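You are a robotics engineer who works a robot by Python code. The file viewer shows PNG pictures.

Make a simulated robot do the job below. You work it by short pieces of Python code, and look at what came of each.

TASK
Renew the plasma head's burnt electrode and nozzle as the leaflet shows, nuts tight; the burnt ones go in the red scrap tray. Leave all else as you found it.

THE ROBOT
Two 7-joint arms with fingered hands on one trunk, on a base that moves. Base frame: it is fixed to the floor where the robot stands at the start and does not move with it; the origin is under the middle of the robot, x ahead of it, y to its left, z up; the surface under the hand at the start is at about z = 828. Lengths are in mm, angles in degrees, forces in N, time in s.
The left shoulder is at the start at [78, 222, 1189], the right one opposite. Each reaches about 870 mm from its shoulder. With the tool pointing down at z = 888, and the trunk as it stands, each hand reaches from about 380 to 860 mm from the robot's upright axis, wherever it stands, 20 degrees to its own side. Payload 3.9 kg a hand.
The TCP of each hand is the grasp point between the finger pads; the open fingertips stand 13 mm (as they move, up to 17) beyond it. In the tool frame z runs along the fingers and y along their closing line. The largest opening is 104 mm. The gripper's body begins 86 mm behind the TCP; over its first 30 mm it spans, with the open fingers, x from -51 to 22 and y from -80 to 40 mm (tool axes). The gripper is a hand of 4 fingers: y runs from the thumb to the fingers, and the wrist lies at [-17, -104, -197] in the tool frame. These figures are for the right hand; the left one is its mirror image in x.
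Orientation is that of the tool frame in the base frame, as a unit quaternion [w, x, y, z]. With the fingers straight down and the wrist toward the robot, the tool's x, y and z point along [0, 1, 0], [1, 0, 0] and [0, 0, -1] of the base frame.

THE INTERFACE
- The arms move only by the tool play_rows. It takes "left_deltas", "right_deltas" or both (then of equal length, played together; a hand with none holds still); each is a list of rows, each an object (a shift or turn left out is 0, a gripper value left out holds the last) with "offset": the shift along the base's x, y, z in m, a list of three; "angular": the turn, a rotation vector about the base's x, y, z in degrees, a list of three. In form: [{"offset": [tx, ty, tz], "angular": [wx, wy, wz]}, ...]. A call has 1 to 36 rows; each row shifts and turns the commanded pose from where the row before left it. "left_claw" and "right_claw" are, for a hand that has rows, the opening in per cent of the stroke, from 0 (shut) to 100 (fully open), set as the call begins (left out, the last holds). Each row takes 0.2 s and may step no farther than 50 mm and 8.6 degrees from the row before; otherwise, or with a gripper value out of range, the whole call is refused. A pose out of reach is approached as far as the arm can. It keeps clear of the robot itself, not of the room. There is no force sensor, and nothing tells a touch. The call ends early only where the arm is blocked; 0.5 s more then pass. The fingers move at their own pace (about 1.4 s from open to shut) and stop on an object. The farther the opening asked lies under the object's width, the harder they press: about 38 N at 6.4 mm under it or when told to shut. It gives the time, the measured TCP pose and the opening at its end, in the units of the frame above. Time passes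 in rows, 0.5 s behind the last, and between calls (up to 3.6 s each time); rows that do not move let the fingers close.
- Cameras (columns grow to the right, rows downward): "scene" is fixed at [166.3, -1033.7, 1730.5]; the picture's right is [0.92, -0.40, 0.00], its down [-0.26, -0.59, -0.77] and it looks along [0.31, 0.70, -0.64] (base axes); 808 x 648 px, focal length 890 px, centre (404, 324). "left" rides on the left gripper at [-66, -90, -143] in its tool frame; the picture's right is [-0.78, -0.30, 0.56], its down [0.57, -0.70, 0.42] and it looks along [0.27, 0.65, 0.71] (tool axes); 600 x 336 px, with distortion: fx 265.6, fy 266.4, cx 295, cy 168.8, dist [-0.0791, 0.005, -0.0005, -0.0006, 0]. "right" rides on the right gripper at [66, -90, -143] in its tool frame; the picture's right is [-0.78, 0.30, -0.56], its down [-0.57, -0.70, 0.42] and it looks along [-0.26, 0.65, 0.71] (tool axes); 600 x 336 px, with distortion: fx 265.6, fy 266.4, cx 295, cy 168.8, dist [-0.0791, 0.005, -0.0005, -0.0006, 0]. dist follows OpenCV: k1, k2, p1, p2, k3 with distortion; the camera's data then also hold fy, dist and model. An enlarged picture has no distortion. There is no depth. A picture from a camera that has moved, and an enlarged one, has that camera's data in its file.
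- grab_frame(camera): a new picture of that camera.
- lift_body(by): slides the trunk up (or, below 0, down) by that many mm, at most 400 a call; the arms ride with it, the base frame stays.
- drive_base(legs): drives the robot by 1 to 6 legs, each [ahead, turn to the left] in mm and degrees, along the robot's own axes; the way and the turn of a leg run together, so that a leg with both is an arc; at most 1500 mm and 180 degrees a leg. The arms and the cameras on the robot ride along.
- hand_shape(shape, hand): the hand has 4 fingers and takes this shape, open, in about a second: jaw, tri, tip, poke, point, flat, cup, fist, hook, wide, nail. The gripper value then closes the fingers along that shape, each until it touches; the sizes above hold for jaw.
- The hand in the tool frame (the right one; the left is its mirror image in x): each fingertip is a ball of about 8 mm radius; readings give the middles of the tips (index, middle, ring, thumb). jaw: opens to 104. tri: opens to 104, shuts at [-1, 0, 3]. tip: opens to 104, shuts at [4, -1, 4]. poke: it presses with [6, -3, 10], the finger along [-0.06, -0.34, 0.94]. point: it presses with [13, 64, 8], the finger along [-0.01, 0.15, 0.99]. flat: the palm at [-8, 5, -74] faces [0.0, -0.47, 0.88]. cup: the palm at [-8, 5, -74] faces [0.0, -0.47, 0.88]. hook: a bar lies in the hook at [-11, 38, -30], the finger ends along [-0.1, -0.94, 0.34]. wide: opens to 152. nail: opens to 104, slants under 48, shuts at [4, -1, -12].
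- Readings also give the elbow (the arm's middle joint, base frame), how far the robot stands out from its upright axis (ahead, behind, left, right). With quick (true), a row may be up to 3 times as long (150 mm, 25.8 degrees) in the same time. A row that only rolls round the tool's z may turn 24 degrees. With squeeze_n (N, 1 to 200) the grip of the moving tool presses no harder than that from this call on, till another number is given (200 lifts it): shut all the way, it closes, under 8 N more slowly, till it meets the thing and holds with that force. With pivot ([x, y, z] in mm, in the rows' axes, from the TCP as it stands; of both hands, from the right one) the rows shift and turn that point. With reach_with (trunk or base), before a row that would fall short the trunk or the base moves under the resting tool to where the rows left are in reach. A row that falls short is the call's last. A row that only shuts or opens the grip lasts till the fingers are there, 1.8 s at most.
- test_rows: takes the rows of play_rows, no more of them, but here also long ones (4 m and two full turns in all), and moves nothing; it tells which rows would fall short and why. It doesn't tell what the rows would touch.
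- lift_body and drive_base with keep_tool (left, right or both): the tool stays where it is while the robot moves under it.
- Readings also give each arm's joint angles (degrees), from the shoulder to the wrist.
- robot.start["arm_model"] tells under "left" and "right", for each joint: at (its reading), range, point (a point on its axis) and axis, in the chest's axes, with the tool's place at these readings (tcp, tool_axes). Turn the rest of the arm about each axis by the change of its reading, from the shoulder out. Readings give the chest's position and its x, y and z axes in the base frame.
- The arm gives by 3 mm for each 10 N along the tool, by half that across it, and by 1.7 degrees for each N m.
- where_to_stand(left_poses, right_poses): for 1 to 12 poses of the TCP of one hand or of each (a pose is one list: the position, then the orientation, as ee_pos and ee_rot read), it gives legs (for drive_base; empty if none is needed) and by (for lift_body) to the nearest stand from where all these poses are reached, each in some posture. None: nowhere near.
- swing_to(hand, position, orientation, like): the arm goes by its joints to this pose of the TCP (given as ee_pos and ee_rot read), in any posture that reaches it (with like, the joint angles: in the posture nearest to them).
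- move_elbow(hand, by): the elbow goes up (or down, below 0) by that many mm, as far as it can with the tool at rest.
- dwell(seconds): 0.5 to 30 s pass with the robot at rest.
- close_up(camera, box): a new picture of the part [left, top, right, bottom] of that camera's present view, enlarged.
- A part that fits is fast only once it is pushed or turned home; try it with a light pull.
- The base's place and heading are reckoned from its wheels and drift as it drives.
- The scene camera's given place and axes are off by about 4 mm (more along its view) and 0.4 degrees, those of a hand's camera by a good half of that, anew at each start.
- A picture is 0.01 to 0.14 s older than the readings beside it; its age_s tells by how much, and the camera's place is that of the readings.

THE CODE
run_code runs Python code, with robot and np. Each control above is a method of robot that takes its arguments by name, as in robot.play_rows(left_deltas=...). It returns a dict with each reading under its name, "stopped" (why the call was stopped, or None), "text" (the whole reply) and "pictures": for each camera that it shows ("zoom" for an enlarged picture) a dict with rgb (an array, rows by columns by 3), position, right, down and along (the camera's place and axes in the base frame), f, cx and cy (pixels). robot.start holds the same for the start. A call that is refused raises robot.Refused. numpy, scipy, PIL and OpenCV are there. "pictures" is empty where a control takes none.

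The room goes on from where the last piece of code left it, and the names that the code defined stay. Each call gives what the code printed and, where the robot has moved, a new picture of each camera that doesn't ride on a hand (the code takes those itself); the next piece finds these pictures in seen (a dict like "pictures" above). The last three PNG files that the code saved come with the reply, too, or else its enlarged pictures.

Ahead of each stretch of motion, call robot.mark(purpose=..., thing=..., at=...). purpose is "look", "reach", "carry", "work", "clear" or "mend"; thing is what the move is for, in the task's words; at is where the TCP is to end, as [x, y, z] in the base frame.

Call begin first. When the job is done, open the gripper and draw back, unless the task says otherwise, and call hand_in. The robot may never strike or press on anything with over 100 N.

Request:
begin()

```text
The code runs in /workdir/runs/start0.
t: 0.0
left_ee_pos: [483.6, 144.6, 1021.4]
left_ee_rot: [0.0, 0.707, 0.707, 0.0]
left_grip_width: 103.4
left_shape: jaw
left_fingertips: [[-11.9, 58.7, 2.4], [10.6, 60.2, 3.1], [35.1, 60.2, -0.4], [-0.5, -59.9, 1.2]]
left_joint angles: [22.9, 21.8, -22.1, 136.7, 12.1, -115.0, 38.6]
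left_elbow: [217.3, 308.7, 949.1]
right_ee_pos: [543.8, -270.1, 1088.3]
right_ee_rot: [0.001, 0.707, 0.707, 0.0]
right_grip_width: 103.7
right_shape: jaw
right_fingertips: [[11.8, 59.4, 3.1], [-11.2, 60.1, 3.5], [-34.4, 58.5, 0.1], [-0.2, -59.8, 1.0]]
right_joint angles: [49.4, 91.7, -32.6, 109.6, -99.1, 70.2, -145.0]
right_elbow: [170.5, -498.0, 1237.9]
trunk travel left (down, up): [-640.0, 300.0]
robot x, y, heading: [1.0, -1.9, -0.1]
stands out: [620.0, 235.0, 381.0, 564.0]
chest position: [-0.3, -0.6, 1187.3]
chest axes: [[1.0, 0.0, -0.0002], [0.0, 1.0, 0.0001], [0.0002, -0.0001, 1.0]]
at 0 s; pictures: scene
```

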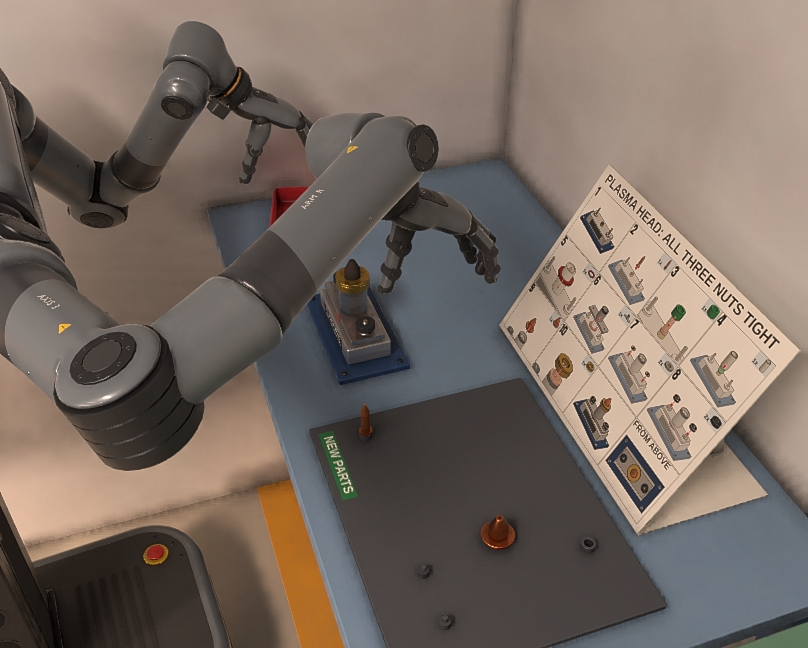

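```python
import numpy as np, cv2
from PIL import Image
print(robot.start.keys())
print(robot.start['arm_model'])
def save(p,name):
    Image.fromarray(p['rgb']).save(name)
r=robot.close_up(camera='scene',box=[490,155,808,545])
print(r['text'])
print({k:(v if k!='rgb' else v.shape) for k,v in r['pictures']['zoom'].items()})
save(r['pictures']['zoom'],'leaf.png')
r=robot.close_up(camera='scene',box=[280,240,440,400])
save(r['pictures']['zoom'],'head.png')
r=robot.close_up(camera='scene',box=[300,370,680,648])
save(r['pictures']['zoom'],'mat.png')
```

```text
dict_keys(['stopped', 'text', 't', 'left_ee_pos', 'left_ee_rot', 'left_grip_width', 'left_shape', 'left_fingertips', 'left_joint angles', 'left_elbow', 'right_ee_pos', 'right_ee_rot', 'right_grip_width', 'right_shape', 'right_fingertips', 'right_joint angles', 'right_elbow', 'trunk travel left (down, up)', 'robot x, y, heading', 'stands out', 'chest position', 'chest axes', 'pictures', 'arm_model'])
{'left': {'at': [22.89, 21.76, -22.06, 136.69, 12.15, -115.05, 38.64], 'range': [[-66.0, 170.0], [-23.0, 147.0], [-147.0, 147.0], [2.0, 144.0], [-164.0, 164.0], [-115.0, 115.0], [-172.0, 172.0]], 'point': [[69.8, 153.6, 0.1], [77.8, 222.7, 1.6], [111.4, 252.8, -72.5], [215.7, 309.5, -239.1], [276.4, 245.1, -168.8], [379.3, 162.1, 31.3], [412.3, 162.1, -12.6]], 'axis': [[0.0, -0.9554, -0.2954], [0.9212, -0.1149, 0.3717], [-0.3878, -0.3474, 0.8538], [-0.3172, -0.8194, -0.4775], [-0.3115, 0.5656, -0.7636], [-0.4985, -0.7814, -0.3754], [-0.6009, -0.0005, 0.7993]], 'slides': [False, False, False, False, False, False, False], 'tcp': [483.5, 145.4, -165.3], 'tool_axes': [[-0.0007, 1.0, 0.0001], [1.0, 0.0007, -0.0011], [-0.0011, 0.0001, -1.0]]}, 'right': {'at': [49.42, 91.7, -32.56, 109.6, -99.13, 70.15, -145.01], 'range': [[-66.0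, 170.0], [-23.0, 147.0], [-147.0, 147.0], [2.0, 144.0], [-164.0, 164.0], [-115.0, 115.0], [-172.0, 172.0]], 'point': [[69.8, -153.5, 0.1], [85.4, -220.8, 7.0], [103.0, -305.2, 17.3], [172.1, -495.1, 48.7], [276.6, -461.3, 75.5], [438.3, -285.8, 99.0], [471.4, -285.8, 55.0]], 'axis': [[0.0, -0.9553, 0.2956], [-0.6504, -0.2245, -0.7257], [0.2028, -0.972, 0.119], [-0.267, 0.062, 0.9617], [0.8195, 0.5397, 0.1927], [-0.4583, 0.8191, -0.345], [0.6018, 0.0003, -0.7986]], 'slides': [False, False, False, False, False, False, False], 'tcp': [542.8, -268.9, -97.6], 'tool_axes': [[-0.0003, 1.0, 0.0002], [1.0, 0.0003, 0.0], [0.0, 0.0002, -1.0]]}}
1.66 times; it has an f, cx and cy of its own
{'position': array([  166.3, -1033.7,  1730.5]), 'right': array([ 0.9154, -0.4026,  0.    ]), 'down': array([-0.2584, -0.5876, -0.7668]), 'along': array([ 0.3087,  0.7019, -0.6419]), 'f': 1479.1, 'cx': 136.7, 'cy': 280.8, 'age_s': 0.074, 'rgb': (648, 808, 3)}
at 0 s; pictures: leaf.png, head.png, mat.png
```

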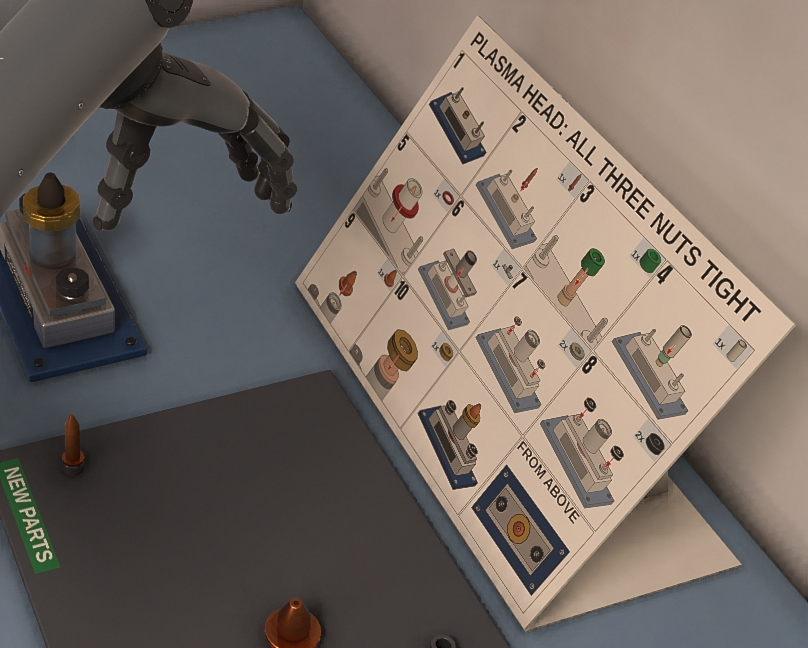

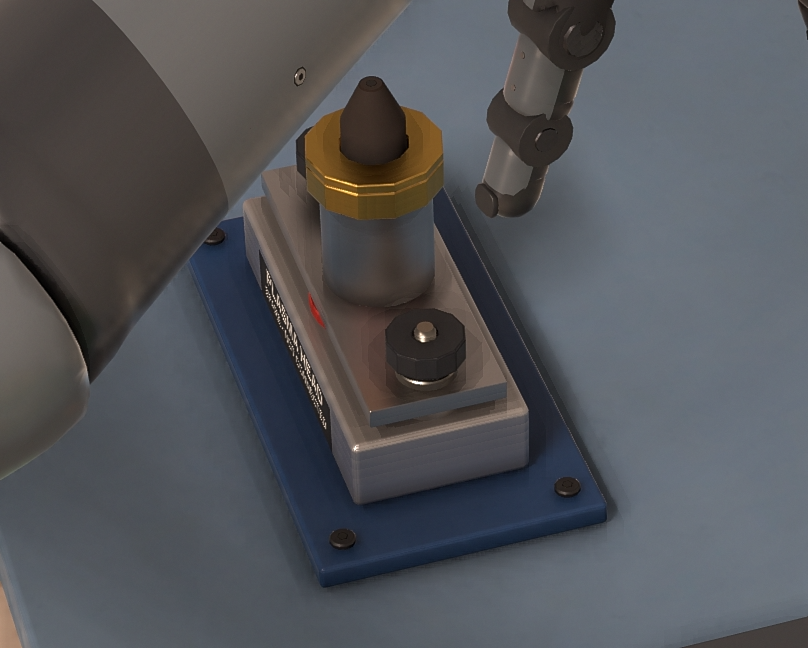

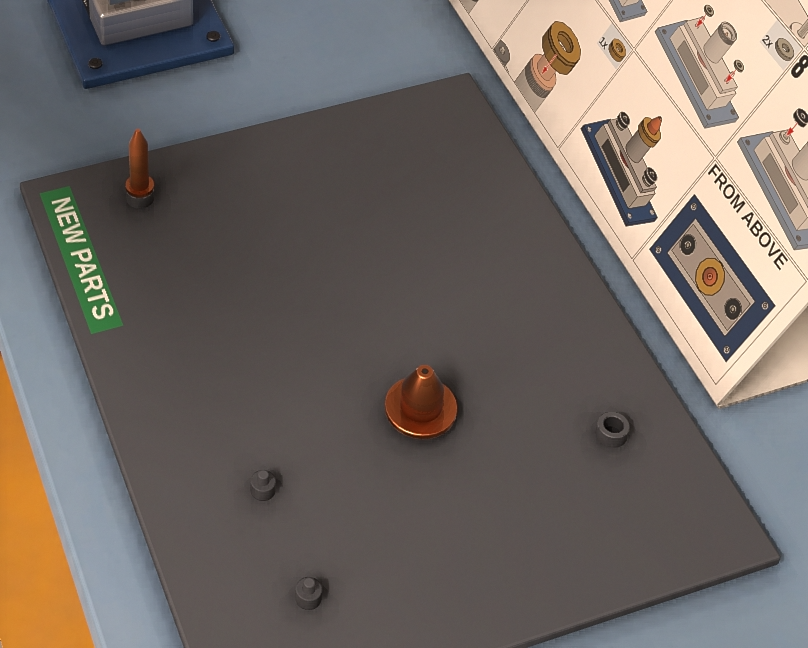

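```python
S=robot.start['pictures']['scene']
print({k:(v if k!='rgb' else v.shape) for k,v in S.items()})
def ray(p,u,v):
    d=np.array(p['along'])+np.array(p['right'])*(u-p['cx'])/p['f']+np.array(p['down'])*(v-p['cy'])/p.get('fy',p['f'])
    return d/np.linalg.norm(d)
def proj(p,X):
    d=np.array(X,float)-np.array(p['position'])
    z=d@np.array(p['along'])
    return np.array([p['cx']+p['f']*(d@np.array(p['right']))/z, p['cy']+p.get('fy',p['f'])*(d@np.array(p['down']))/z])
# mosaic of 6x zooms
sc=6
x0,y0,x1,y1=490,155,808,545
big=np.zeros(((y1-y0)*sc,(x1-x0)*sc,3),np.uint8)
for yy in range(y0,y1,100):
    for xx in range(x0,x1,125):
        bx=[min(xx,808-134),yy,min(xx,808-134)+134,yy+107]
        z=robot.close_up(camera='scene',box=bx)['pictures']['zoom']
        s=z['f']/S['f']
        # big(u,v) -> scene pix -> zoom pix
        M=np.array([[s/sc,0,(x0-S['cx'])*s+z['cx']],[0,s/sc,(y0-S['cy'])*s+z['cy']]])
        w=cv2.warpAffine(z['rgb'],M,(big.shape[1],big.shape[0]),flags=cv2.WARP_INVERSE_MAP|cv2.INTER_LINEAR)
        m=cv2.warpAffine(np.ones(z['rgb'].shape[:2],np.uint8),M,(big.shape[1],big.shape[0]),flags=cv2.WARP_INVERSE_MAP|cv2.INTER_NEAREST)
        m=cv2.erode(m,np.ones((5,5),np.uint8))>0
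        big[m]=w[m]
src=np.float32([[610,166],[799,349],[640,533],[500,326]])
src=(src-[x0,y0])*sc
W,H=2000,1500
Hm=cv2.getPerspectiveTransform(np.float32(src),np.float32([[0,0],[W,0],[W,H],[0,H]]))
rect=cv2.warpPerspective(big,Hm,(W,H),flags=cv2.INTER_CUBIC)
Image.fromarray(rect).save('leafrect.png')
for c in ['left','right']:
    save(robot.grab_frame(camera=c)['pictures'][c],c+'.png')
```

```text
{'position': array([  166.3, -1033.7,  1730.5]), 'right': array([ 0.9154, -0.4026,  0.    ]), 'down': array([-0.2584, -0.5876, -0.7668]), 'along': array([ 0.3087,  0.7019, -0.6419]), 'f': 890.2, 'cx': 404.0, 'cy': 324.0, 'age_s': 0.074, 'rgb': (648, 808, 3)}
at 0 s; pictures: leafrect.png, left.png, right.png
```

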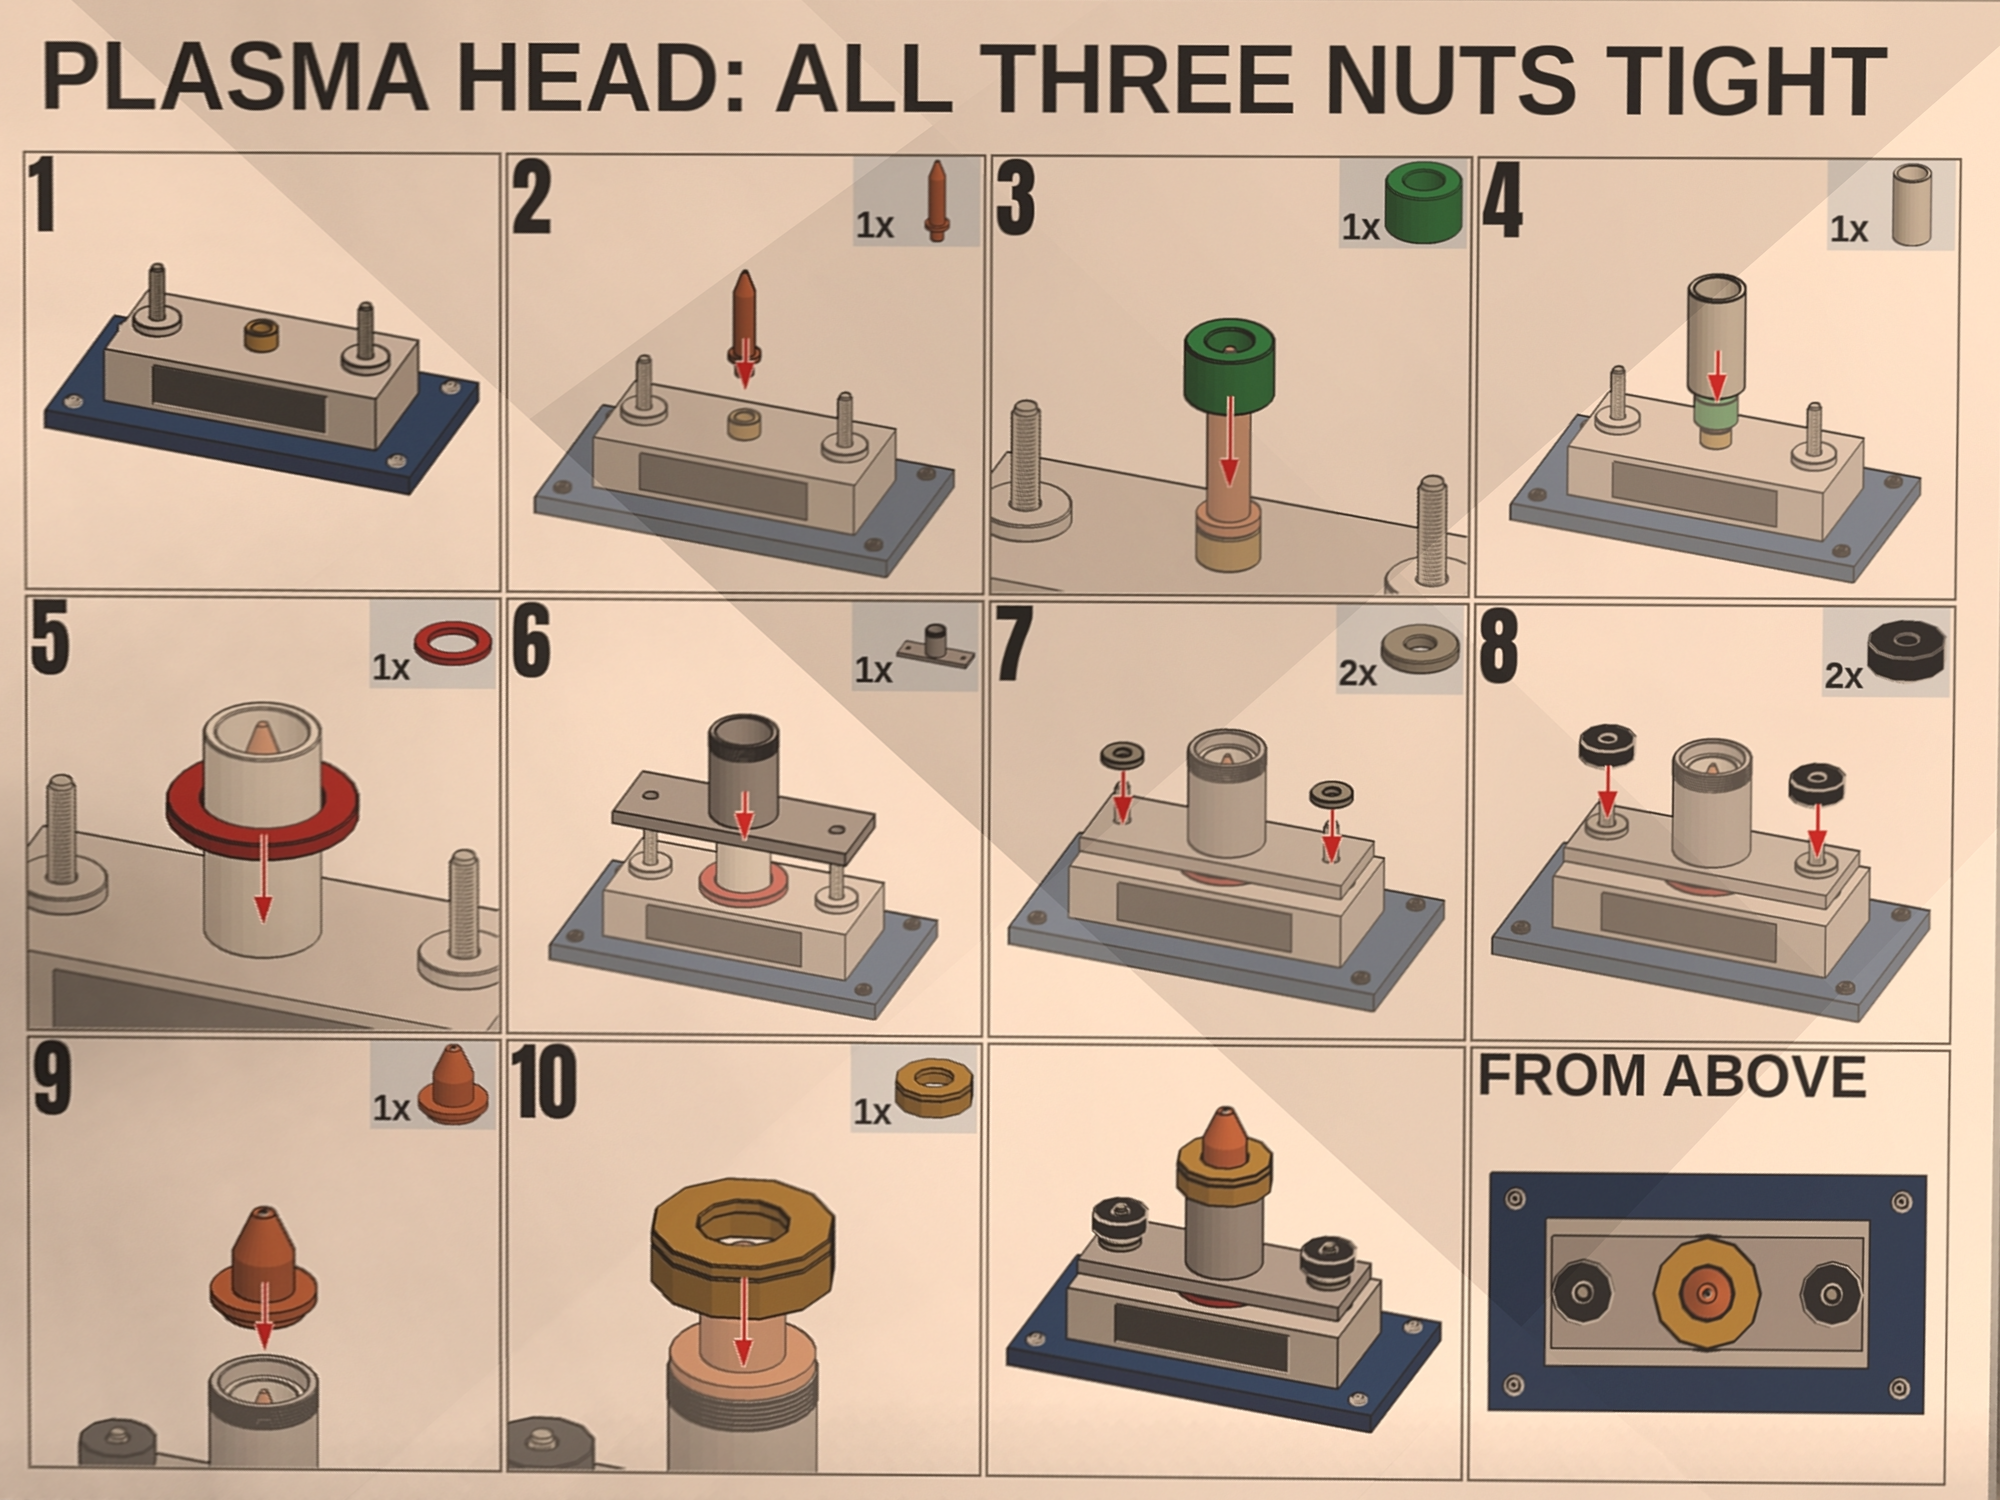

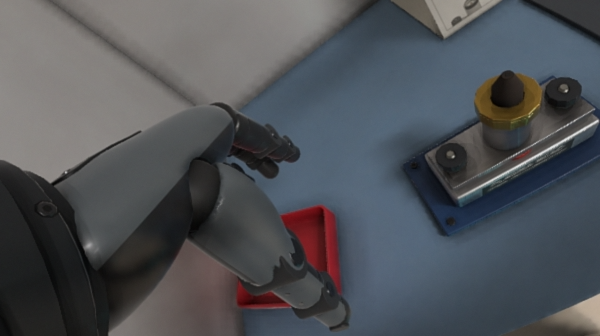

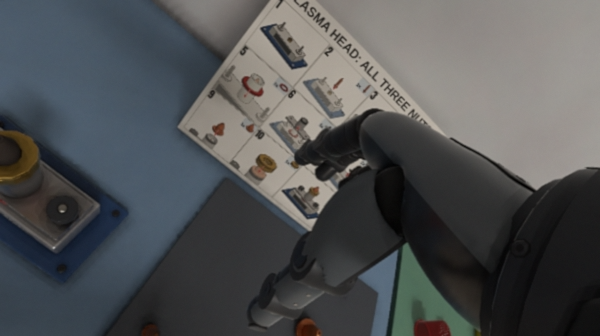

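```python
from scipy.spatial.transform import Rotation as Rot
def zoom(cam,box,name=None):
    r=robot.close_up(camera=cam,box=[int(b) for b in box]); p=r['pictures']['zoom']
    p['cam']=cam
    if cam!='scene':
        p['ee_pos']=r.get(cam+'_ee_pos'); p['ee_rot']=r.get(cam+'_ee_rot')
    if name: save(p,name)
    return p
L1=zoom('left',[390,50,600,245],'L1.png')
R1=zoom('right',[0,110,150,290],'R1.png')
S1=zoom('scene',[295,250,429,390],'S1.png')
for p in (L1,R1,S1): print({k:(v if k!='rgb' else v.shape) for k,v in p.items()})
r=robot.grab_frame(camera='left'); print(r.keys()); print({k:(v if k!='rgb' else v.shape) for k,v in r['pictures']['left'].items()})
def onz(p,u,v,z):
    d=ray(p,u,v); o=np.array(p['position']); return o+d*(z-o[2])/d[2]
for n,(u,v) in dict(el=(366,436),noz=(498,536),w1=(424,572),w2=(446,622),sock=(588,545),matA=(310,430),matB=(520,379),matC=(666,607),baseA=(341,384),baseB=(410,367),tabA=(208,208),tabB=(505,159),tabC=(345,648),lfA=(500,326),lfB=(640,533),lfC=(767,495)).items():
    print(n,onz(S,u,v,829).round(1))
```

```text
{'position': array([ 394.5,   79.1, 1165.1]), 'right': array([-0.2975, -0.7748, -0.5578]), 'down': array([-0.7023,  0.5733, -0.4218]), 'along': array([ 0.6467,  0.2662, -0.7147]), 'f': 390.4, 'cx': 55.7, 'cy': 202.7, 'age_s': 0.044, 'rgb': (332, 600, 3), 'cam': 'left', 'ee_pos': None, 'ee_rot': None}
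{'position': array([ 453.9, -203. , 1232.2]), 'right': array([ 0.2972, -0.7756,  0.5569]), 'down': array([-0.7008, -0.5732, -0.4244]), 'along': array([ 0.6485, -0.2641, -0.714 ]), 'f': 429.3, 'cx': 598.5, 'cy': 106.4, 'age_s': 0.049, 'rgb': (332, 600, 3), 'cam': 'right', 'ee_pos': None, 'ee_rot': None}
{'position': array([  166.3, -1033.7,  1730.5]), 'right': array([ 0.9154, -0.4026,  0.    ]), 'down': array([-0.2584, -0.5876, -0.7668]), 'along': array([ 0.3087,  0.7019, -0.6419]), 'f': 4120.3, 'cx': 598.4, 'cy': 342.5, 'age_s': 0.074, 'rgb': (648, 808, 3), 'cam': 'scene'}
dict_keys(['stopped', 'text', 'taken', 'pictures'])
{'position': array([ 394.5,   79.1, 1165.1]), 'right': array([-0.2975, -0.7748, -0.5578]), 'down': array([-0.7023,  0.5733, -0.4218]), 'along': array([ 0.6467,  0.2662, -0.7147]), 'f': 265.6, 'cx': 295.0, 'cy': 168.8, 'fy': 266.4, 'dist': array([-0.0791,  0.005 , -0.0005, -0.0006,  0.    ]), 'model': 'radial', 'age_s': 0.044, 'rgb': (336, 600, 3)}
el [ 455.8 -246.   829. ]
noz [ 542.2 -465.7  829. ]
w1 [ 437.4 -476.1  829. ]
w2 [ 432.5 -545.9  829. ]
sock [ 636.1 -521.6  829. ]
matA [ 389.2 -204.4  829. ]
matB [ 705.2 -231.8  829. ]
matC [ 671.1 -630.   829. ]
baseA [ 460.7 -135.8  829. ]
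baseB [ 567.8 -143.   829. ]
tabA [400.5 408.6 829. ]
tabB [996.9 346.5 829. ]
tabC [ 317.  -529.9  829. ]
lfA [ 736.1 -113.2  829. ]
lfB [ 704.5 -532.2  829. ]
lfC [ 888.6 -548.4  829. ]
at 0 s; pictures: L1.png, R1.png, S1.png
```

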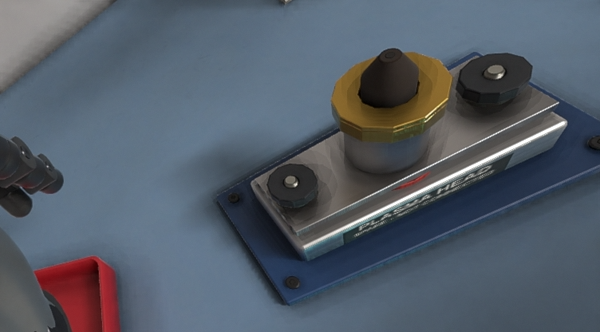

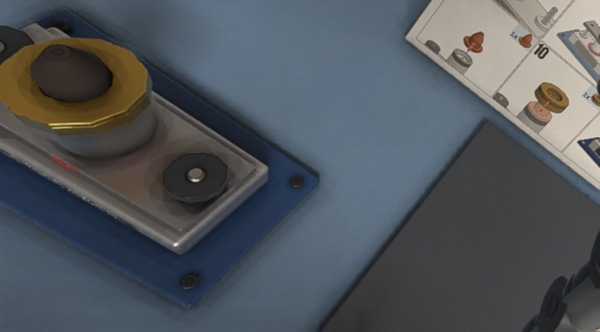

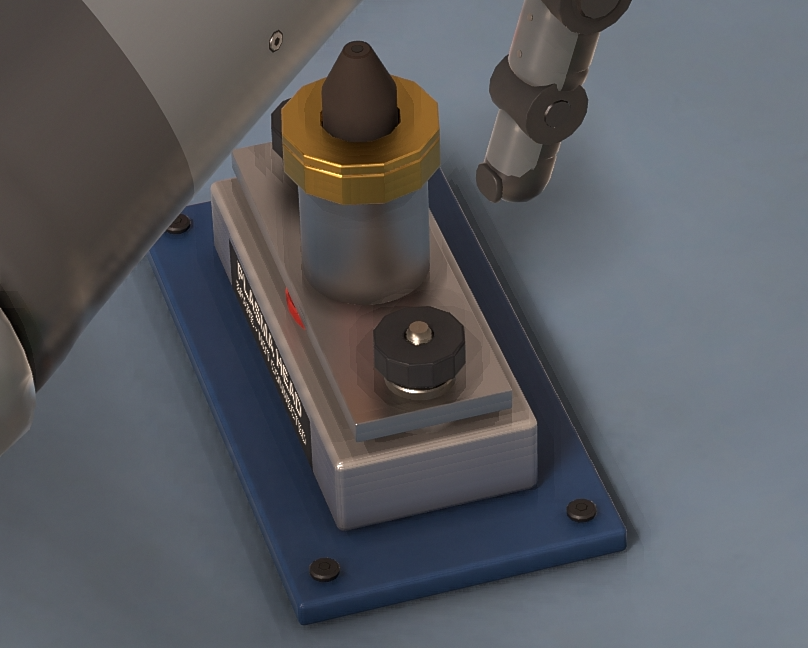

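```python
def tri(obs):
    A=np.zeros((3,3));b=np.zeros(3)
    for p,u,v in obs:
        d=ray(p,u,v);o=np.array(p['position']);M=np.eye(3)-np.outer(d,d);A+=M;b+=M@o
    X=np.linalg.solve(A,b)
    res=[float(np.linalg.norm(np.cross(ray(p,u,v),X-np.array(p['position'])))) for p,u,v in obs]
    return X.round(1),np.round(res,1)
print('tip',tri([(L1,391,53),(R1,58,51),(S1,356,48)]))
print('studR',tri([(L1,494,70),(R1,196,174),(S1,419,328)]))
print('studL',tri([(L1,291,181),(R1,0,45)]))
print('screw near R',tri([(L1,595,143),(R1,189,281),(S1,324,568)]))
print('screw near L',tri([(L1,292,282),(S1,178,222)]))
print('screw far R',tri([(R1,297,182),(S1,581,509)]))
print('screw far L',tri([(R1,63,22),(L1,233,199)]))
print('block near R top',tri([(L1,567,121),(R1,177,247),(S1,342,467)]))
print('plate near R top',tri([(L1,558,101),(S1,357,424)]))
La=zoom('left',[455,60,565,150],'La.png')
Lb=zoom('left',[415,130,515,186],'Lb.png')
Lc=zoom('left',[500,70,600,126],'Lc.png')
```

```text
tip (array([523. , -42.6, 966.2]), array([2.1, 6.4, 5.6]))
studR (array([ 518.1, -101.7,  899.1]), array([2.9, 6.2, 4.8]))
studL (array([534.3,  15.6, 883.8]), array([1.1, 1.1]))
screw near R (array([ 473.6, -129.7,  837.6]), array([2.8, 6.3, 4.9]))
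screw near L (array([485.7,  54.7, 843.6]), array([0.3, 0.3]))
screw far R (array([ 553.8, -144.5,  850.5]), array([2.4, 2.4]))
screw far L (array([580. ,  47.3, 824. ]), array([1.9, 1.9]))
block near R top (array([ 484.9, -116.3,  864.8]), array([2.8, 5.9, 4.4]))
plate near R top (array([ 490.1, -110.1,  880.6]), array([0.5, 0.5]))
at 0 s; pictures: La.png, Lb.png, Lc.png
```

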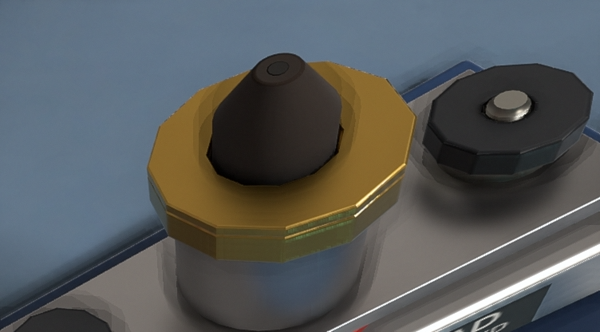

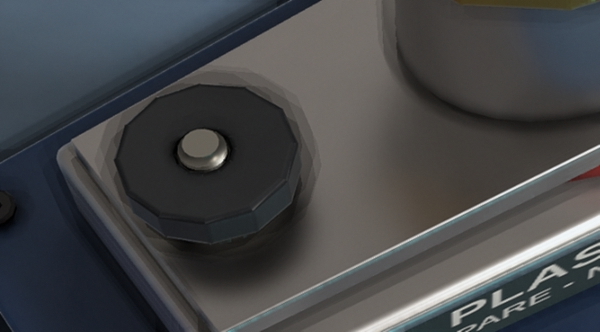

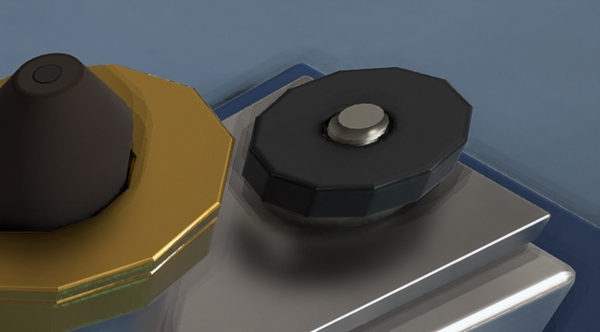

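```python
AM=robot.start['arm_model']
def fk(h,q,full=False):
    m=AM[h]; T=np.eye(4); pts=[];axs=[]
    for i in range(7):
        a=np.array(m['axis'][i]);a=a/np.linalg.norm(a);p=np.array(m['point'][i])
        pts.append(T[:3,:3]@p+T[:3,3]);axs.append(T[:3,:3]@a)
        Rm=Rot.from_rotvec(a*np.radians(q[i]-m['at'][i])).as_matrix()
        Ti=np.eye(4);Ti[:3,:3]=Rm;Ti[:3,3]=p-Rm@p
        T=T@Ti
    P=T[:3,:3]@np.array(m['tcp'])+T[:3,3]; Rt=T[:3,:3]@np.array(m['tool_axes']).T
    return (P,Rt,np.array(pts),np.array(axs)) if full else (P,Rt)
R0=np.array([[0,1,0],[1,0,0],[0,0,-1.]]).T
def Rz(a): return Rot.from_euler('z',a,degrees=True).as_matrix()
def ik(h,P,Rt,q0,chest=np.array([0,0,1187.3]),it=60,null=0.05):
    q=np.array(q0,float); rg=np.array(AM[h]['range']); mid=rg.mean(1); half=(rg[:,1]-rg[:,0])/2
    for k in range(it):
        p,r,pts,axs=fk(h,q,True)
        e=np.r_[(P-chest-p)/300,Rot.from_matrix(Rt@r.T).as_rotvec()]
        J=np.array([np.r_[np.cross(axs[i],p-pts[i])/300,axs[i]] for i in range(7)]).T
        Jp=J.T@np.linalg.inv(J@J.T+1e-4*np.eye(6))
        g=-((q-mid)/half)**5
        dq=Jp@e+(np.eye(7)-Jp@J)@g*(null if k<it-8 else 0)
        n=np.abs(dq).max()
        if n>0.2: dq*=0.2/n
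        q=np.clip(q+np.degrees(dq),rg[:,0],rg[:,1])
    p,r,pts,axs=fk(h,q,True)
    return q,np.linalg.norm(P-chest-p)+np.degrees(Rot.from_matrix(Rt@r.T).magnitude()),pts[3]+chest
for h,P in (('right',[523,-42,932]),('right',[518,-102,888]),('left',[528,18,888])):
  for dz in (0,150):
    ch=np.array([0,0,1187.3+dz]); q0,e,el=ik(h,np.array(P),R0,AM[h]['at'],ch)
    print(h,P,dz,q0.round(),round(e,1),el.round())
    for s in (1,-1):
        q=q0
        for a in range(20,361,20):
            qn,e,el=ik(h,np.array(P),Rz(s*a)@R0,q,ch,it=25)
            if e>1: break
            q=qn; last=(s*a,q.round(),el.round())
        print('   ',last)
```

```text
right [523, -42, 932] 0 [  72.   55.  -70.  112. -130.   76. -104.] 0.0 [ 327. -385. 1184.]
    (40, array([  75.,   64.,  -78.,  107., -106.,   44., -155.]), array([ 301., -418., 1209.]))
    (-300, array([  97.,   63., -112.,  102.,  -61.,   24.,  157.]), array([ 310., -392., 1282.]))
right [523, -42, 932] 150 [  61.   46.  -79.  101. -147.   66.  -97.] 0.0 [ 326. -363. 1262.]
    (40, array([  74.,   52.,  -97.,   95., -122.,   27., -141.]), array([ 332., -377., 1324.]))
    (-300, array([ 63.,  53., -88.,  88., -86.,  26., 159.]), array([ 312., -393., 1282.]))
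right [518, -102, 888] 0 [  60.   63.  -66.  115. -135.   70. -108.] 0.0 [ 285. -429. 1158.]
    (40, array([  66.,   72.,  -78.,  108., -105.,   37., -164.]), array([ 266., -450., 1195.]))
    (-300, array([  82.,   71., -102.,  102.,  -64.,   25.,  147.]), array([ 280., -435., 1235.]))
right [518, -102, 888] 150 [  50.   52.  -75.  102. -153.   59. -102.] 0.0 [ 286. -401. 1236.]
    (40, array([  70.,   57., -101.,   92., -121.,   18., -147.]), array([ 313., -400., 1312.]))
    (-300, array([ 49.,  57., -79.,  84., -81.,  26., 141.]), array([ 271., -420., 1243.]))
left [528, 18, 888] 0 [ 25.  17. -45. 112.  -0. -94.  54.] 0.0 [218. 275. 940.]
    (40, array([  27.,    0.,  -43.,   97.,  -20., -113.,   81.]), array([221., 191., 938.]))
    (-240, array([  89.,   19.,  -92.,   75.,  103., -108., -168.]), array([ 380.,  197., 1197.]))
left [528, 18, 888] 150 [ 16.  15. -50.  95.  -9. -71.  59.] 0.0 [ 172.  272. 1068.]
    (120, array([  49.,  -22.,  -15.,   30.,  -12., -112.,  157.]), array([ 270.,   77., 1172.]))
    (-180, array([  68.,   -1.,  -71.,   26.,   95., -100., -142.]), array([ 339.,  134., 1229.]))
at 0 s; pictures: none, as the robot has not moved
```

```python
Lt=zoom('left',[200,190,400,330],'Lt.png')
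Sh=zoom('scene',[360,150,520,310],'Sh.png')
Sm=zoom('scene',[320,390,420,470],'Sm.png')
print(Lt['f'],Lt['cx'],Lt['cy'])
```

```text
599.1 287.5 -47.9
at 0 s; pictures: Lt.png, Sh.png, Sm.png
```

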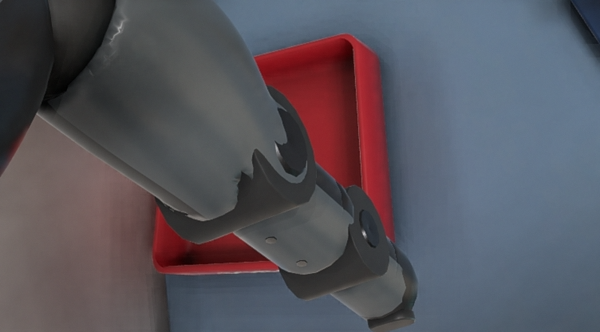

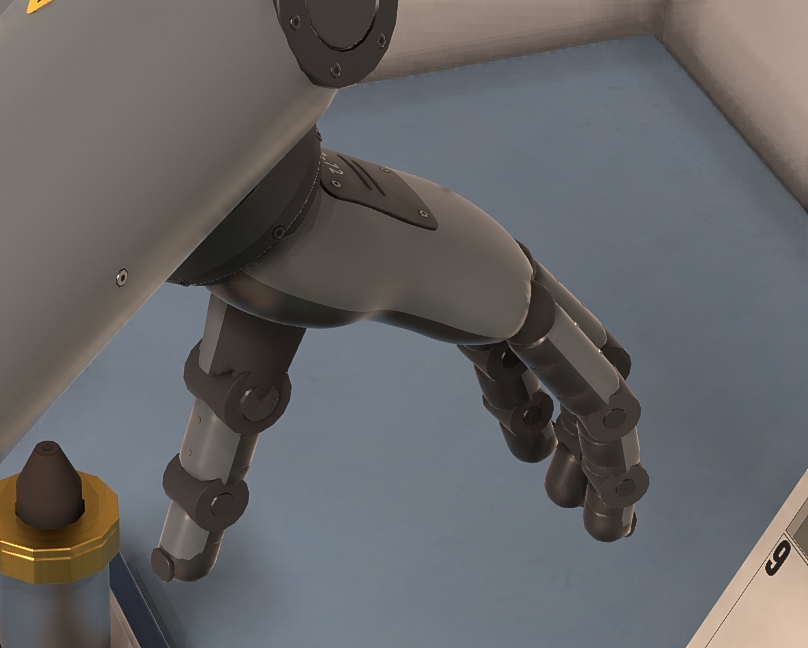

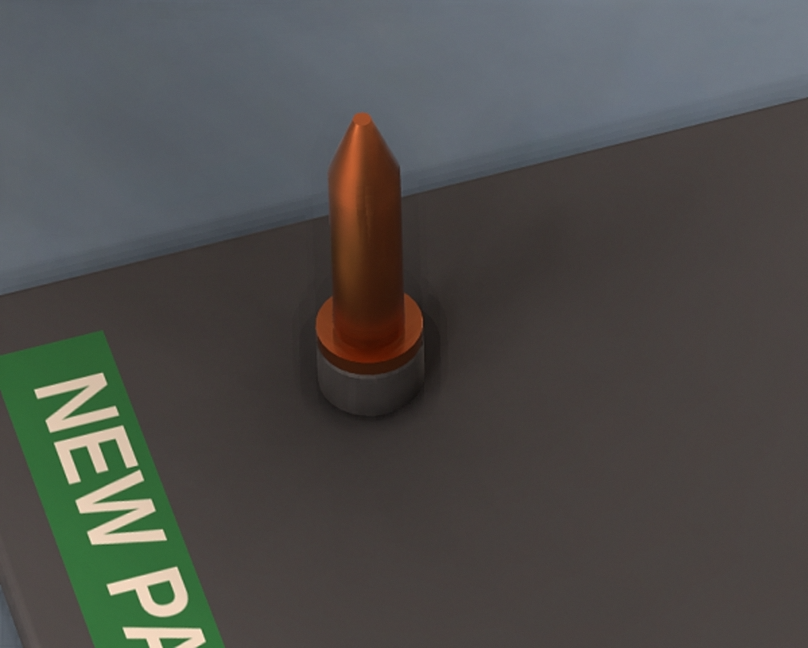

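```python
for uv in [(350,36),(158,273),(396,255)]: print(onz(Lt,*uv,850).round())
print(onz(S,273,189,850).round())
def q2R(q): return Rot.from_quat([q[1],q[2],q[3],q[0]]).as_matrix()
def R2q(R):
    x,y,z,w=Rot.from_matrix(R).as_quat(); return [float(w),float(x),float(y),float(z)]
last=dict(robot.start)
CMD={'left':dict(p=np.array(last['left_ee_pos'],float),yaw=0.),'right':dict(p=np.array(last['right_ee_pos'],float),yaw=0.)}
def yawof(R,near=0):
    D=R@R0.T; a=np.degrees(np.arctan2(D[1,0],D[0,0])); return a+360*round((near-a)/360)
def mkrows(p0,y0,wps,step=40,astep=8.3):
    # wps: (pos, yaw[, step]) ; straight pieces
    rows=[];p=np.array(p0,float);y=y0
    for w in wps:
        P=np.array(w[0],float);Y=y if w[1] is None else w[1]; st=w[2] if len(w)>2 else step
        d=P-p; a=Y-y
        ast=astep if np.linalg.norm(d)>1e-6 else 23.
        if len(w)>3: ast=w[3]
        n=max(1,int(np.ceil(max(np.linalg.norm(d)/st,abs(a)/ast)-1e-9)))
        for i in range(n): rows.append({'offset':[float(v) for v in d/n/1000],'angular':[0.,0.,float(a/n)]})
        p=P;y=Y
    return rows,p,y
def show(r,h='right'):
    R=q2R(r[h+'_ee_rot']); tz=R[:,2]
    print(h,'t',r['t'],'pos',r[h+'_ee_pos'],'err',(np.array(r[h+'_ee_pos'])-CMD[h]['p']).round(1),'yaw %.1f'%yawof(R,CMD[h]['yaw']),'cmd %.1f'%CMD[h]['yaw'],'tilt',np.degrees(tz[:2]).round(2),'w',r[h+'_grip_width'],'stop',r['stopped'])
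    print('   tips',r[h+'_fingertips'],'q',r[h+'_joint angles'])
def test(h,wps,**k):
    rows,p,y=mkrows(CMD[h]['p'],CMD[h]['yaw'],wps,step=k.get('step',1000),astep=k.get('astep',40))
    r=robot.test_rows(**{h+'_deltas':rows}); print(len(rows),r['text']); return r
test('left',[([440,330,1040],-40)])
r=test('right',[([523,-42,1020],-270)])
print(r.keys())
```

```text
[590. 180. 850.]
[523. 364. 850.]
[467. 206. 850.]
[523. 391. 850.]
1 every row is in reach
left fingertips at the last pose, as now bent (base frame): [[478.0, 283.0, 1037.0], [493.0, 300.0, 1036.0], [509.0, 319.0, 1040.0], [394.0, 369.0, 1039.0]]
7 every row is in reach
right fingertips at the last pose, as now bent (base frame): [[510.0, 18.0, 1018.0], [533.0, 19.0, 1017.0], [557.0, 18.0, 1021.0], [522.0, -101.0, 1020.0]]
dict_keys(['stopped', 'text', 'every row is in reach', 'right fingertips at the last pose, as now bent (base frame)', 'pictures'])
at 0 s; pictures: scene
```

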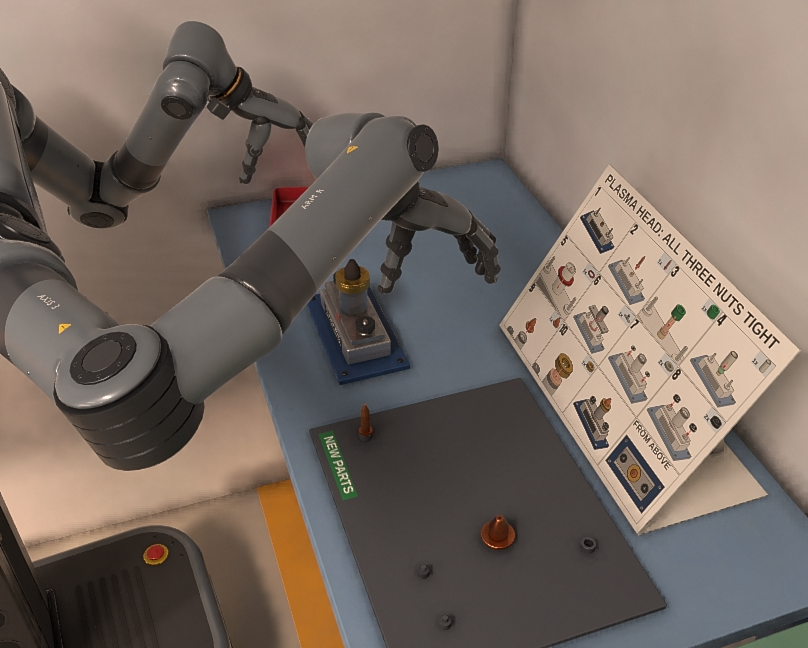

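```python
LOG=[]
def play(h,wps,claw=None,step=40,astep=8.3,other=None,quiet=False,**kw):
    global last
    rows,p,y=mkrows(CMD[h]['p'],CMD[h]['yaw'],wps,step,astep)
    assert len(rows)<=36,len(rows)
    a={h+'_deltas':rows}
    if claw is not None: a[h+'_claw']=float(claw)
    if other is not None:
        o='left' if h=='right' else 'right'
        r2,p2,y2=mkrows(CMD[o]['p'],CMD[o]['yaw'],other['wps'],other.get('step',40),astep)
        Z={'offset':[0.,0.,0.],'angular':[0.,0.,0.]}
        n=max(len(rows),len(r2)); a[h+'_deltas']=rows+[Z]*(n-len(rows)); a[o+'_deltas']=r2+[Z]*(n-len(r2))
        if other.get('claw') is not None: a[o+'_claw']=float(other['claw'])
    r=robot.play_rows(**a,**kw)
    CMD[h]['p']=p;CMD[h]['yaw']=y
    if other is not None: CMD[o]['p']=p2;CMD[o]['yaw']=y2
    last=r; LOG.append({k:v for k,v in r.items() if k!='pictures'})
    if not quiet or r['stopped']: show(r,h)
    if other is not None and not quiet: show(r,o)
    if r['stopped']: print(r['text'])
    return r
DIST=np.array([-0.0791,0.005,-0.0005,-0.0006,0])
def pix_full(g,X):
    d=np.array(X,float)-np.array(g['position']); z=d@g['along']; x=d@g['right']/z; y=d@g['down']/z
    if 'dist' in g:
        r2=x*x+y*y; k=1+DIST[0]*r2+DIST[1]*r2*r2; x*=k;y*=k
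    return np.array([g['cx']+g['f']*x,g['cy']+g.get('fy',g['f'])*y]),z
def frame(cam,name=None):
    g=robot.grab_frame(camera=cam)['pictures'][cam]; g['cam']=cam
    if name: save(g,name)
    return g
def snap(cam,X,zf=6,name=None,g=None):
    g=g or frame(cam)
    (u,v),z=pix_full(g,X); H,W=g['rgb'].shape[:2]; w=W/zf;h=H/zf
    if z<0 or u<0 or u>W or v<0 or v>H: return None
    l=min(max(u-w/2,0),W-w);t=min(max(v-h/2,0),H-h)
    return zoom(cam,[round(l),round(t),round(l+w),round(t+h)],name)
FE=dict(tip=[523,-42.6,966],sR=[518,-102,899],sL=[528,17,899],nR=[473.6,-129.7,838],nL=[486,54.7,838],fR=[560,-137,838],fL=[573,47,838],el=[456,-246,885],noz=[542,-466,865])
VIEWS={}
def collect(tag,cam,keys=None):
    g=frame(cam); V={'full':g}
    for k in (keys or FE):
        p=snap(cam,FE[k],6,g=g)
        if p is not None: V[k]=p
    VIEWS[tag]=V; return V
collect('R0','right');collect('L0','left');collect('S0','scene')
robot.mark(purpose='reach',thing='brass cap nut',at=[523,-42,932])
r=robot.hand_shape(shape='tri',hand='right'); print(r['text'])
r=play('right',[([533,-150,1050],-90)],claw=75,other=dict(wps=[([460,340,1030],-50)],step=20))
collect('R1','right');collect('L1','left')
save(VIEWS['R1']['full'],'a.png');save(VIEWS['L1']['full'],'b.png')
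```

```text
t: 0.9
left_ee_pos: [483.6, 144.6, 1021.4]
left_ee_rot: [0.0, 0.707, 0.707, 0.0]
left_grip_width: 103.4
left_shape: jaw
left_fingertips: [[-11.9, 58.7, 2.4], [10.6, 60.2, 3.1], [35.1, 60.2, -0.4], [-0.5, -59.9, 1.2]]
left_joint angles: [22.9, 21.8, -22.1, 136.7, 12.1, -115.1, 38.6]
left_elbow: [217.3, 308.7, 949.1]
right_ee_pos: [543.8, -270.1, 1088.3]
right_ee_rot: [0.001, 0.707, 0.707, 0.0]
right_grip_width: 103.7
right_shape: tri
right_fingertips: [[11.8, 59.4, 3.1], [-11.2, 60.1, 3.5], [-30.8, -7.5, -51.6], [-0.2, -59.8, 1.0]]
right_joint angles: [49.4, 91.7, -32.6, 109.6, -99.1, 70.2, -145.0]
right_elbow: [170.5, -498.0, 1237.9]
trunk travel left (down, up): [-640.0, 300.0]
robot x, y, heading: [1.0, -1.9, -0.1]
stands out: [620.0, 235.0, 381.0, 564.0]
chest position: [-0.3, -0.6, 1187.3]
chest axes: [[1.0, 0.0, -0.0001], [0.0, 1.0, 0.0001], [0.0001, -0.0001, 1.0]]
right t 2.7 pos [538.8, -213.8, 1072.4] err [  5.8 -63.8  22.4] yaw -40.1 cmd -90.0 tilt [0.06 0.15] w 78.2 stop stopped in row 7 (left hand): the arm was blocked; the commanded pose is now the measured one
   tips [[10.8, 46.8, 4.0], [-10.9, 47.0, 4.6], [-29.3, -7.5, -53.1], [0.4, -48.3, 3.8]] q [66.4, 70.7, -43.9, 110.9, -121.5, 105.6, -95.6]
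left t 2.7 pos [470.9, 237.5, 1026.4] err [  10.9 -102.5   -3.6] yaw -24.7 cmd -50.0 tilt [ 0.57 -0.04] w 103.4 stop stopped in row 7 (left hand): the arm was blocked; the commanded pose is now the measured one
   tips [[-11.9, 58.7, 2.4], [10.6, 60.2, 3.1], [35.1, 60.2, -0.4], [-0.5, -59.9, 1.2]] q [13.2, 30.5, 4.2, 139.8, 44.5, -106.7, 9.6]
t: 2.7
left_ee_pos: [470.9, 237.5, 1026.4]
left_ee_rot: [0.003, 0.842, 0.54, 0.004]
left_grip_width: 103.4
left_shape: jaw
left_fingertips: [[-11.9, 58.7, 2.4], [10.6, 60.2, 3.1], [35.1, 60.2, -0.4], [-0.5, -59.9, 1.2]]
left_joint angles: [13.2, 30.5, 4.2, 139.8, 44.5, -106.7, 9.6]
left_elbow: [169.2, 367.9, 950.5]
right_ee_pos: [538.8, -213.8, 1072.4]
right_ee_rot: [-0.001, 0.907, 0.422, 0.001]
right_grip_width: 78.2
right_shape: tri
right_fingertips: [[10.8, 46.8, 4.0], [-10.9, 47.0, 4.6], [-29.3, -7.5, -53.1], [0.4, -48.3, 3.8]]
right_joint angles: [66.4, 70.7, -43.9, 110.9, -121.5, 105.6, -95.6]
right_elbow: [270.0, -446.0, 1210.9]
left joints allow a turn about the tool's z of: [210.0, -120.0]
right joints allow a turn about the tool's z of: [290.0, -60.0]
trunk travel left (down, up): [-639.0, 301.0]
robot x, y, heading: [0.9, -1.9, -0.1]
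stands out: [598.0, 235.0, 439.0, 520.0]
chest position: [-0.1, -0.2, 1186.8]
chest axes: [[1.0, 0.0002, 0.0009], [-0.0002, 1.0, 0.0007], [-0.0009, -0.0007, 1.0]]
stopped in row 7 (left hand): the arm was blocked; the commanded pose is now the measured one
at 3 s; pictures: scene, a.png, b.png
```

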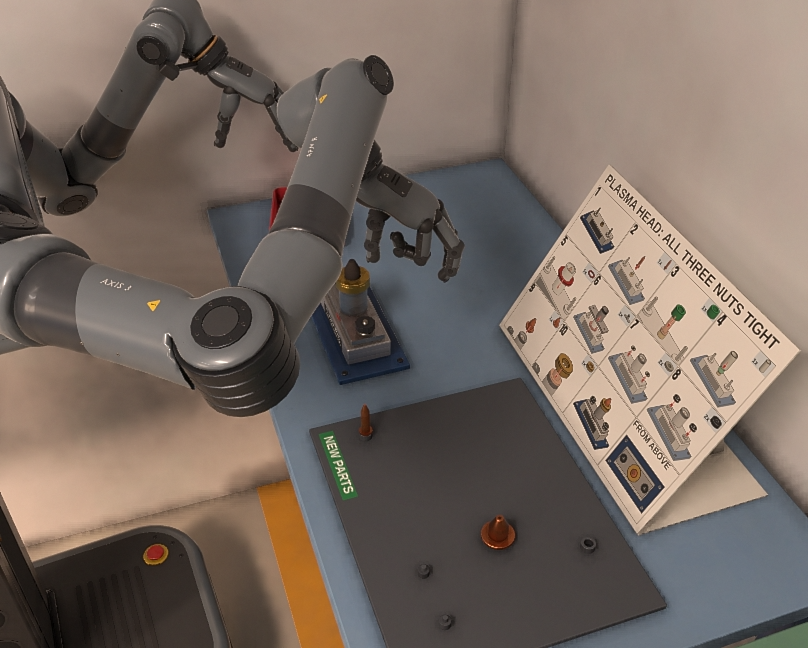

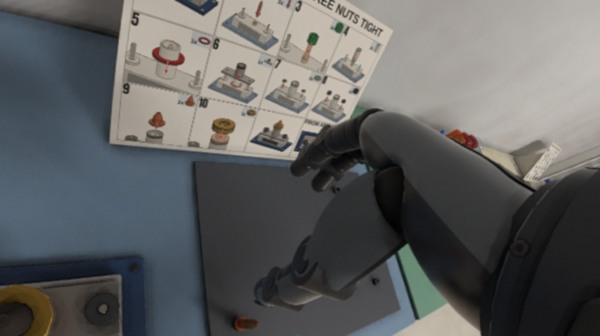

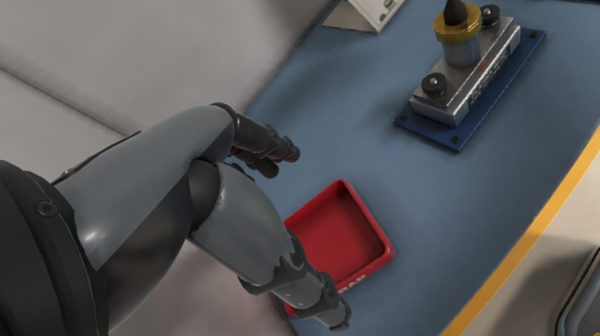

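```python
def sync(h,r=None):
    r=r or last
    R=q2R(r[h+'_ee_rot']); CMD[h]['p']=np.array(r[h+'_ee_pos'],float); CMD[h]['yaw']=yawof(R,CMD[h]['yaw']); CMD[h]['R']=R
sync('left');sync('right');print(CMD)
zoom('scene',[20,0,320,240],'a.png')
ch=np.array(last['chest position'])
for h in ('left','right'):
    P,Rt,pts,axs=fk(h,last[h+'_joint angles'],True)
    print(h,(P+ch).round(1),last[h+'_ee_pos'],(pts+ch).round())
P,Rt,pts,axs=fk('left',last['left_joint angles'],True)
cam=P+Rt@np.array([-66,-90,-143.])
def segd(X,a,b):
    t=np.clip((X-a)@(b-a)/((b-a)@(b-a)),0,1); return np.linalg.norm(X-a-t*(b-a))
print('cam to forearm',segd(cam,pts[3],pts[5]), segd(cam,pts[4],pts[5]))
P,Rt,pts,axs=fk('left',AM['left']['at'],True);cam=P+Rt@np.array([-66,-90,-143.]);print('at start',segd(cam,pts[4],pts[5]))
```

```text
{'left': {'p': array([ 470.9,  237.5, 1026.4]), 'yaw': np.float64(-24.65438265056743), 'R': array([[ 4.17111321e-01,  9.08800716e-01,  9.97012759e-03],
       [ 9.08848688e-01, -4.17125313e-01, -7.31569106e-04],
       [ 3.49394207e-03,  9.36648314e-03, -9.99950029e-01]])}, 'right': {'p': array([ 538.8, -213.8, 1072.4]), 'yaw': np.float64(-40.09762299505988), 'R': array([[ 6.44091593e-01,  7.64947763e-01,  9.69287574e-04],
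       [ 7.64943766e-01, -6.44091593e-01,  2.65604780e-03],
       [ 2.65604780e-03, -9.69287574e-04, -9.99996003e-01]])}}
left [ 471.2  238.3 1027.4] [470.9, 237.5, 1026.4] [[  70.  153. 1187.]
 [  74.  223. 1187.]
 [  94.  266. 1115.]
 [ 167.  367.  953.]
 [ 243.  335. 1030.]
 [ 381.  298. 1223.]
 [ 412.  284. 1179.]]
right [ 538.8 -213.6 1073.3] [538.8, -213.8, 1072.4] [[  70. -154. 1187.]
 [  89. -219. 1199.]
 [ 136. -292. 1200.]
 [ 270. -446. 1210.]
 [ 354. -378. 1244.]
 [ 448. -159. 1270.]
 [ 473. -181. 1226.]]
cam to forearm 92.25877300753177 90.23122823481738
at start 99.12741662509937
at 3 s; pictures: a.png
```

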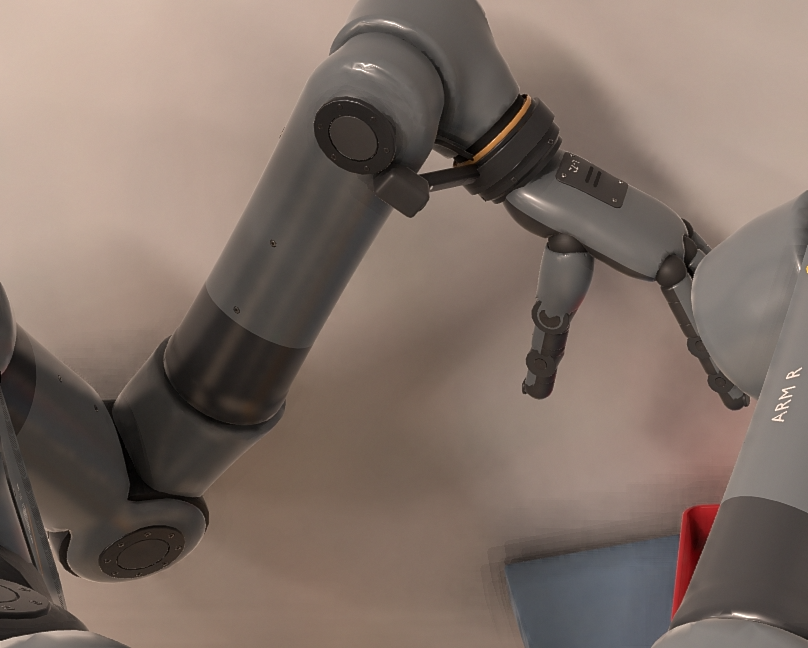

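```python
for uv in [(258,488),(290,480),(40,540),(150,513)]: print(uv,onz(S,*uv,0).round())
for uv in [(208,208),(505,159),(808,520),(345,648),(260,380)]: print(uv,onz(S,*uv,828).round())
zoom('scene',[0,380,340,648],'a.png')
zoom('scene',[30,140,164,247],'b.png')
```

```text
(258, 488) [411. 424.   0.]
(290, 480) [492. 416.   0.]
(40, 540) [-102.  479.    0.]
(150, 513) [150. 454.   0.]
(208, 208) [401. 410. 828.]
(505, 159) [998. 348. 828.]
(808, 520) [ 909. -600.  828.]
(345, 648) [ 317. -529.  828.]
(260, 380) [355. -79. 828.]
at 3 s; pictures: a.png, b.png
```

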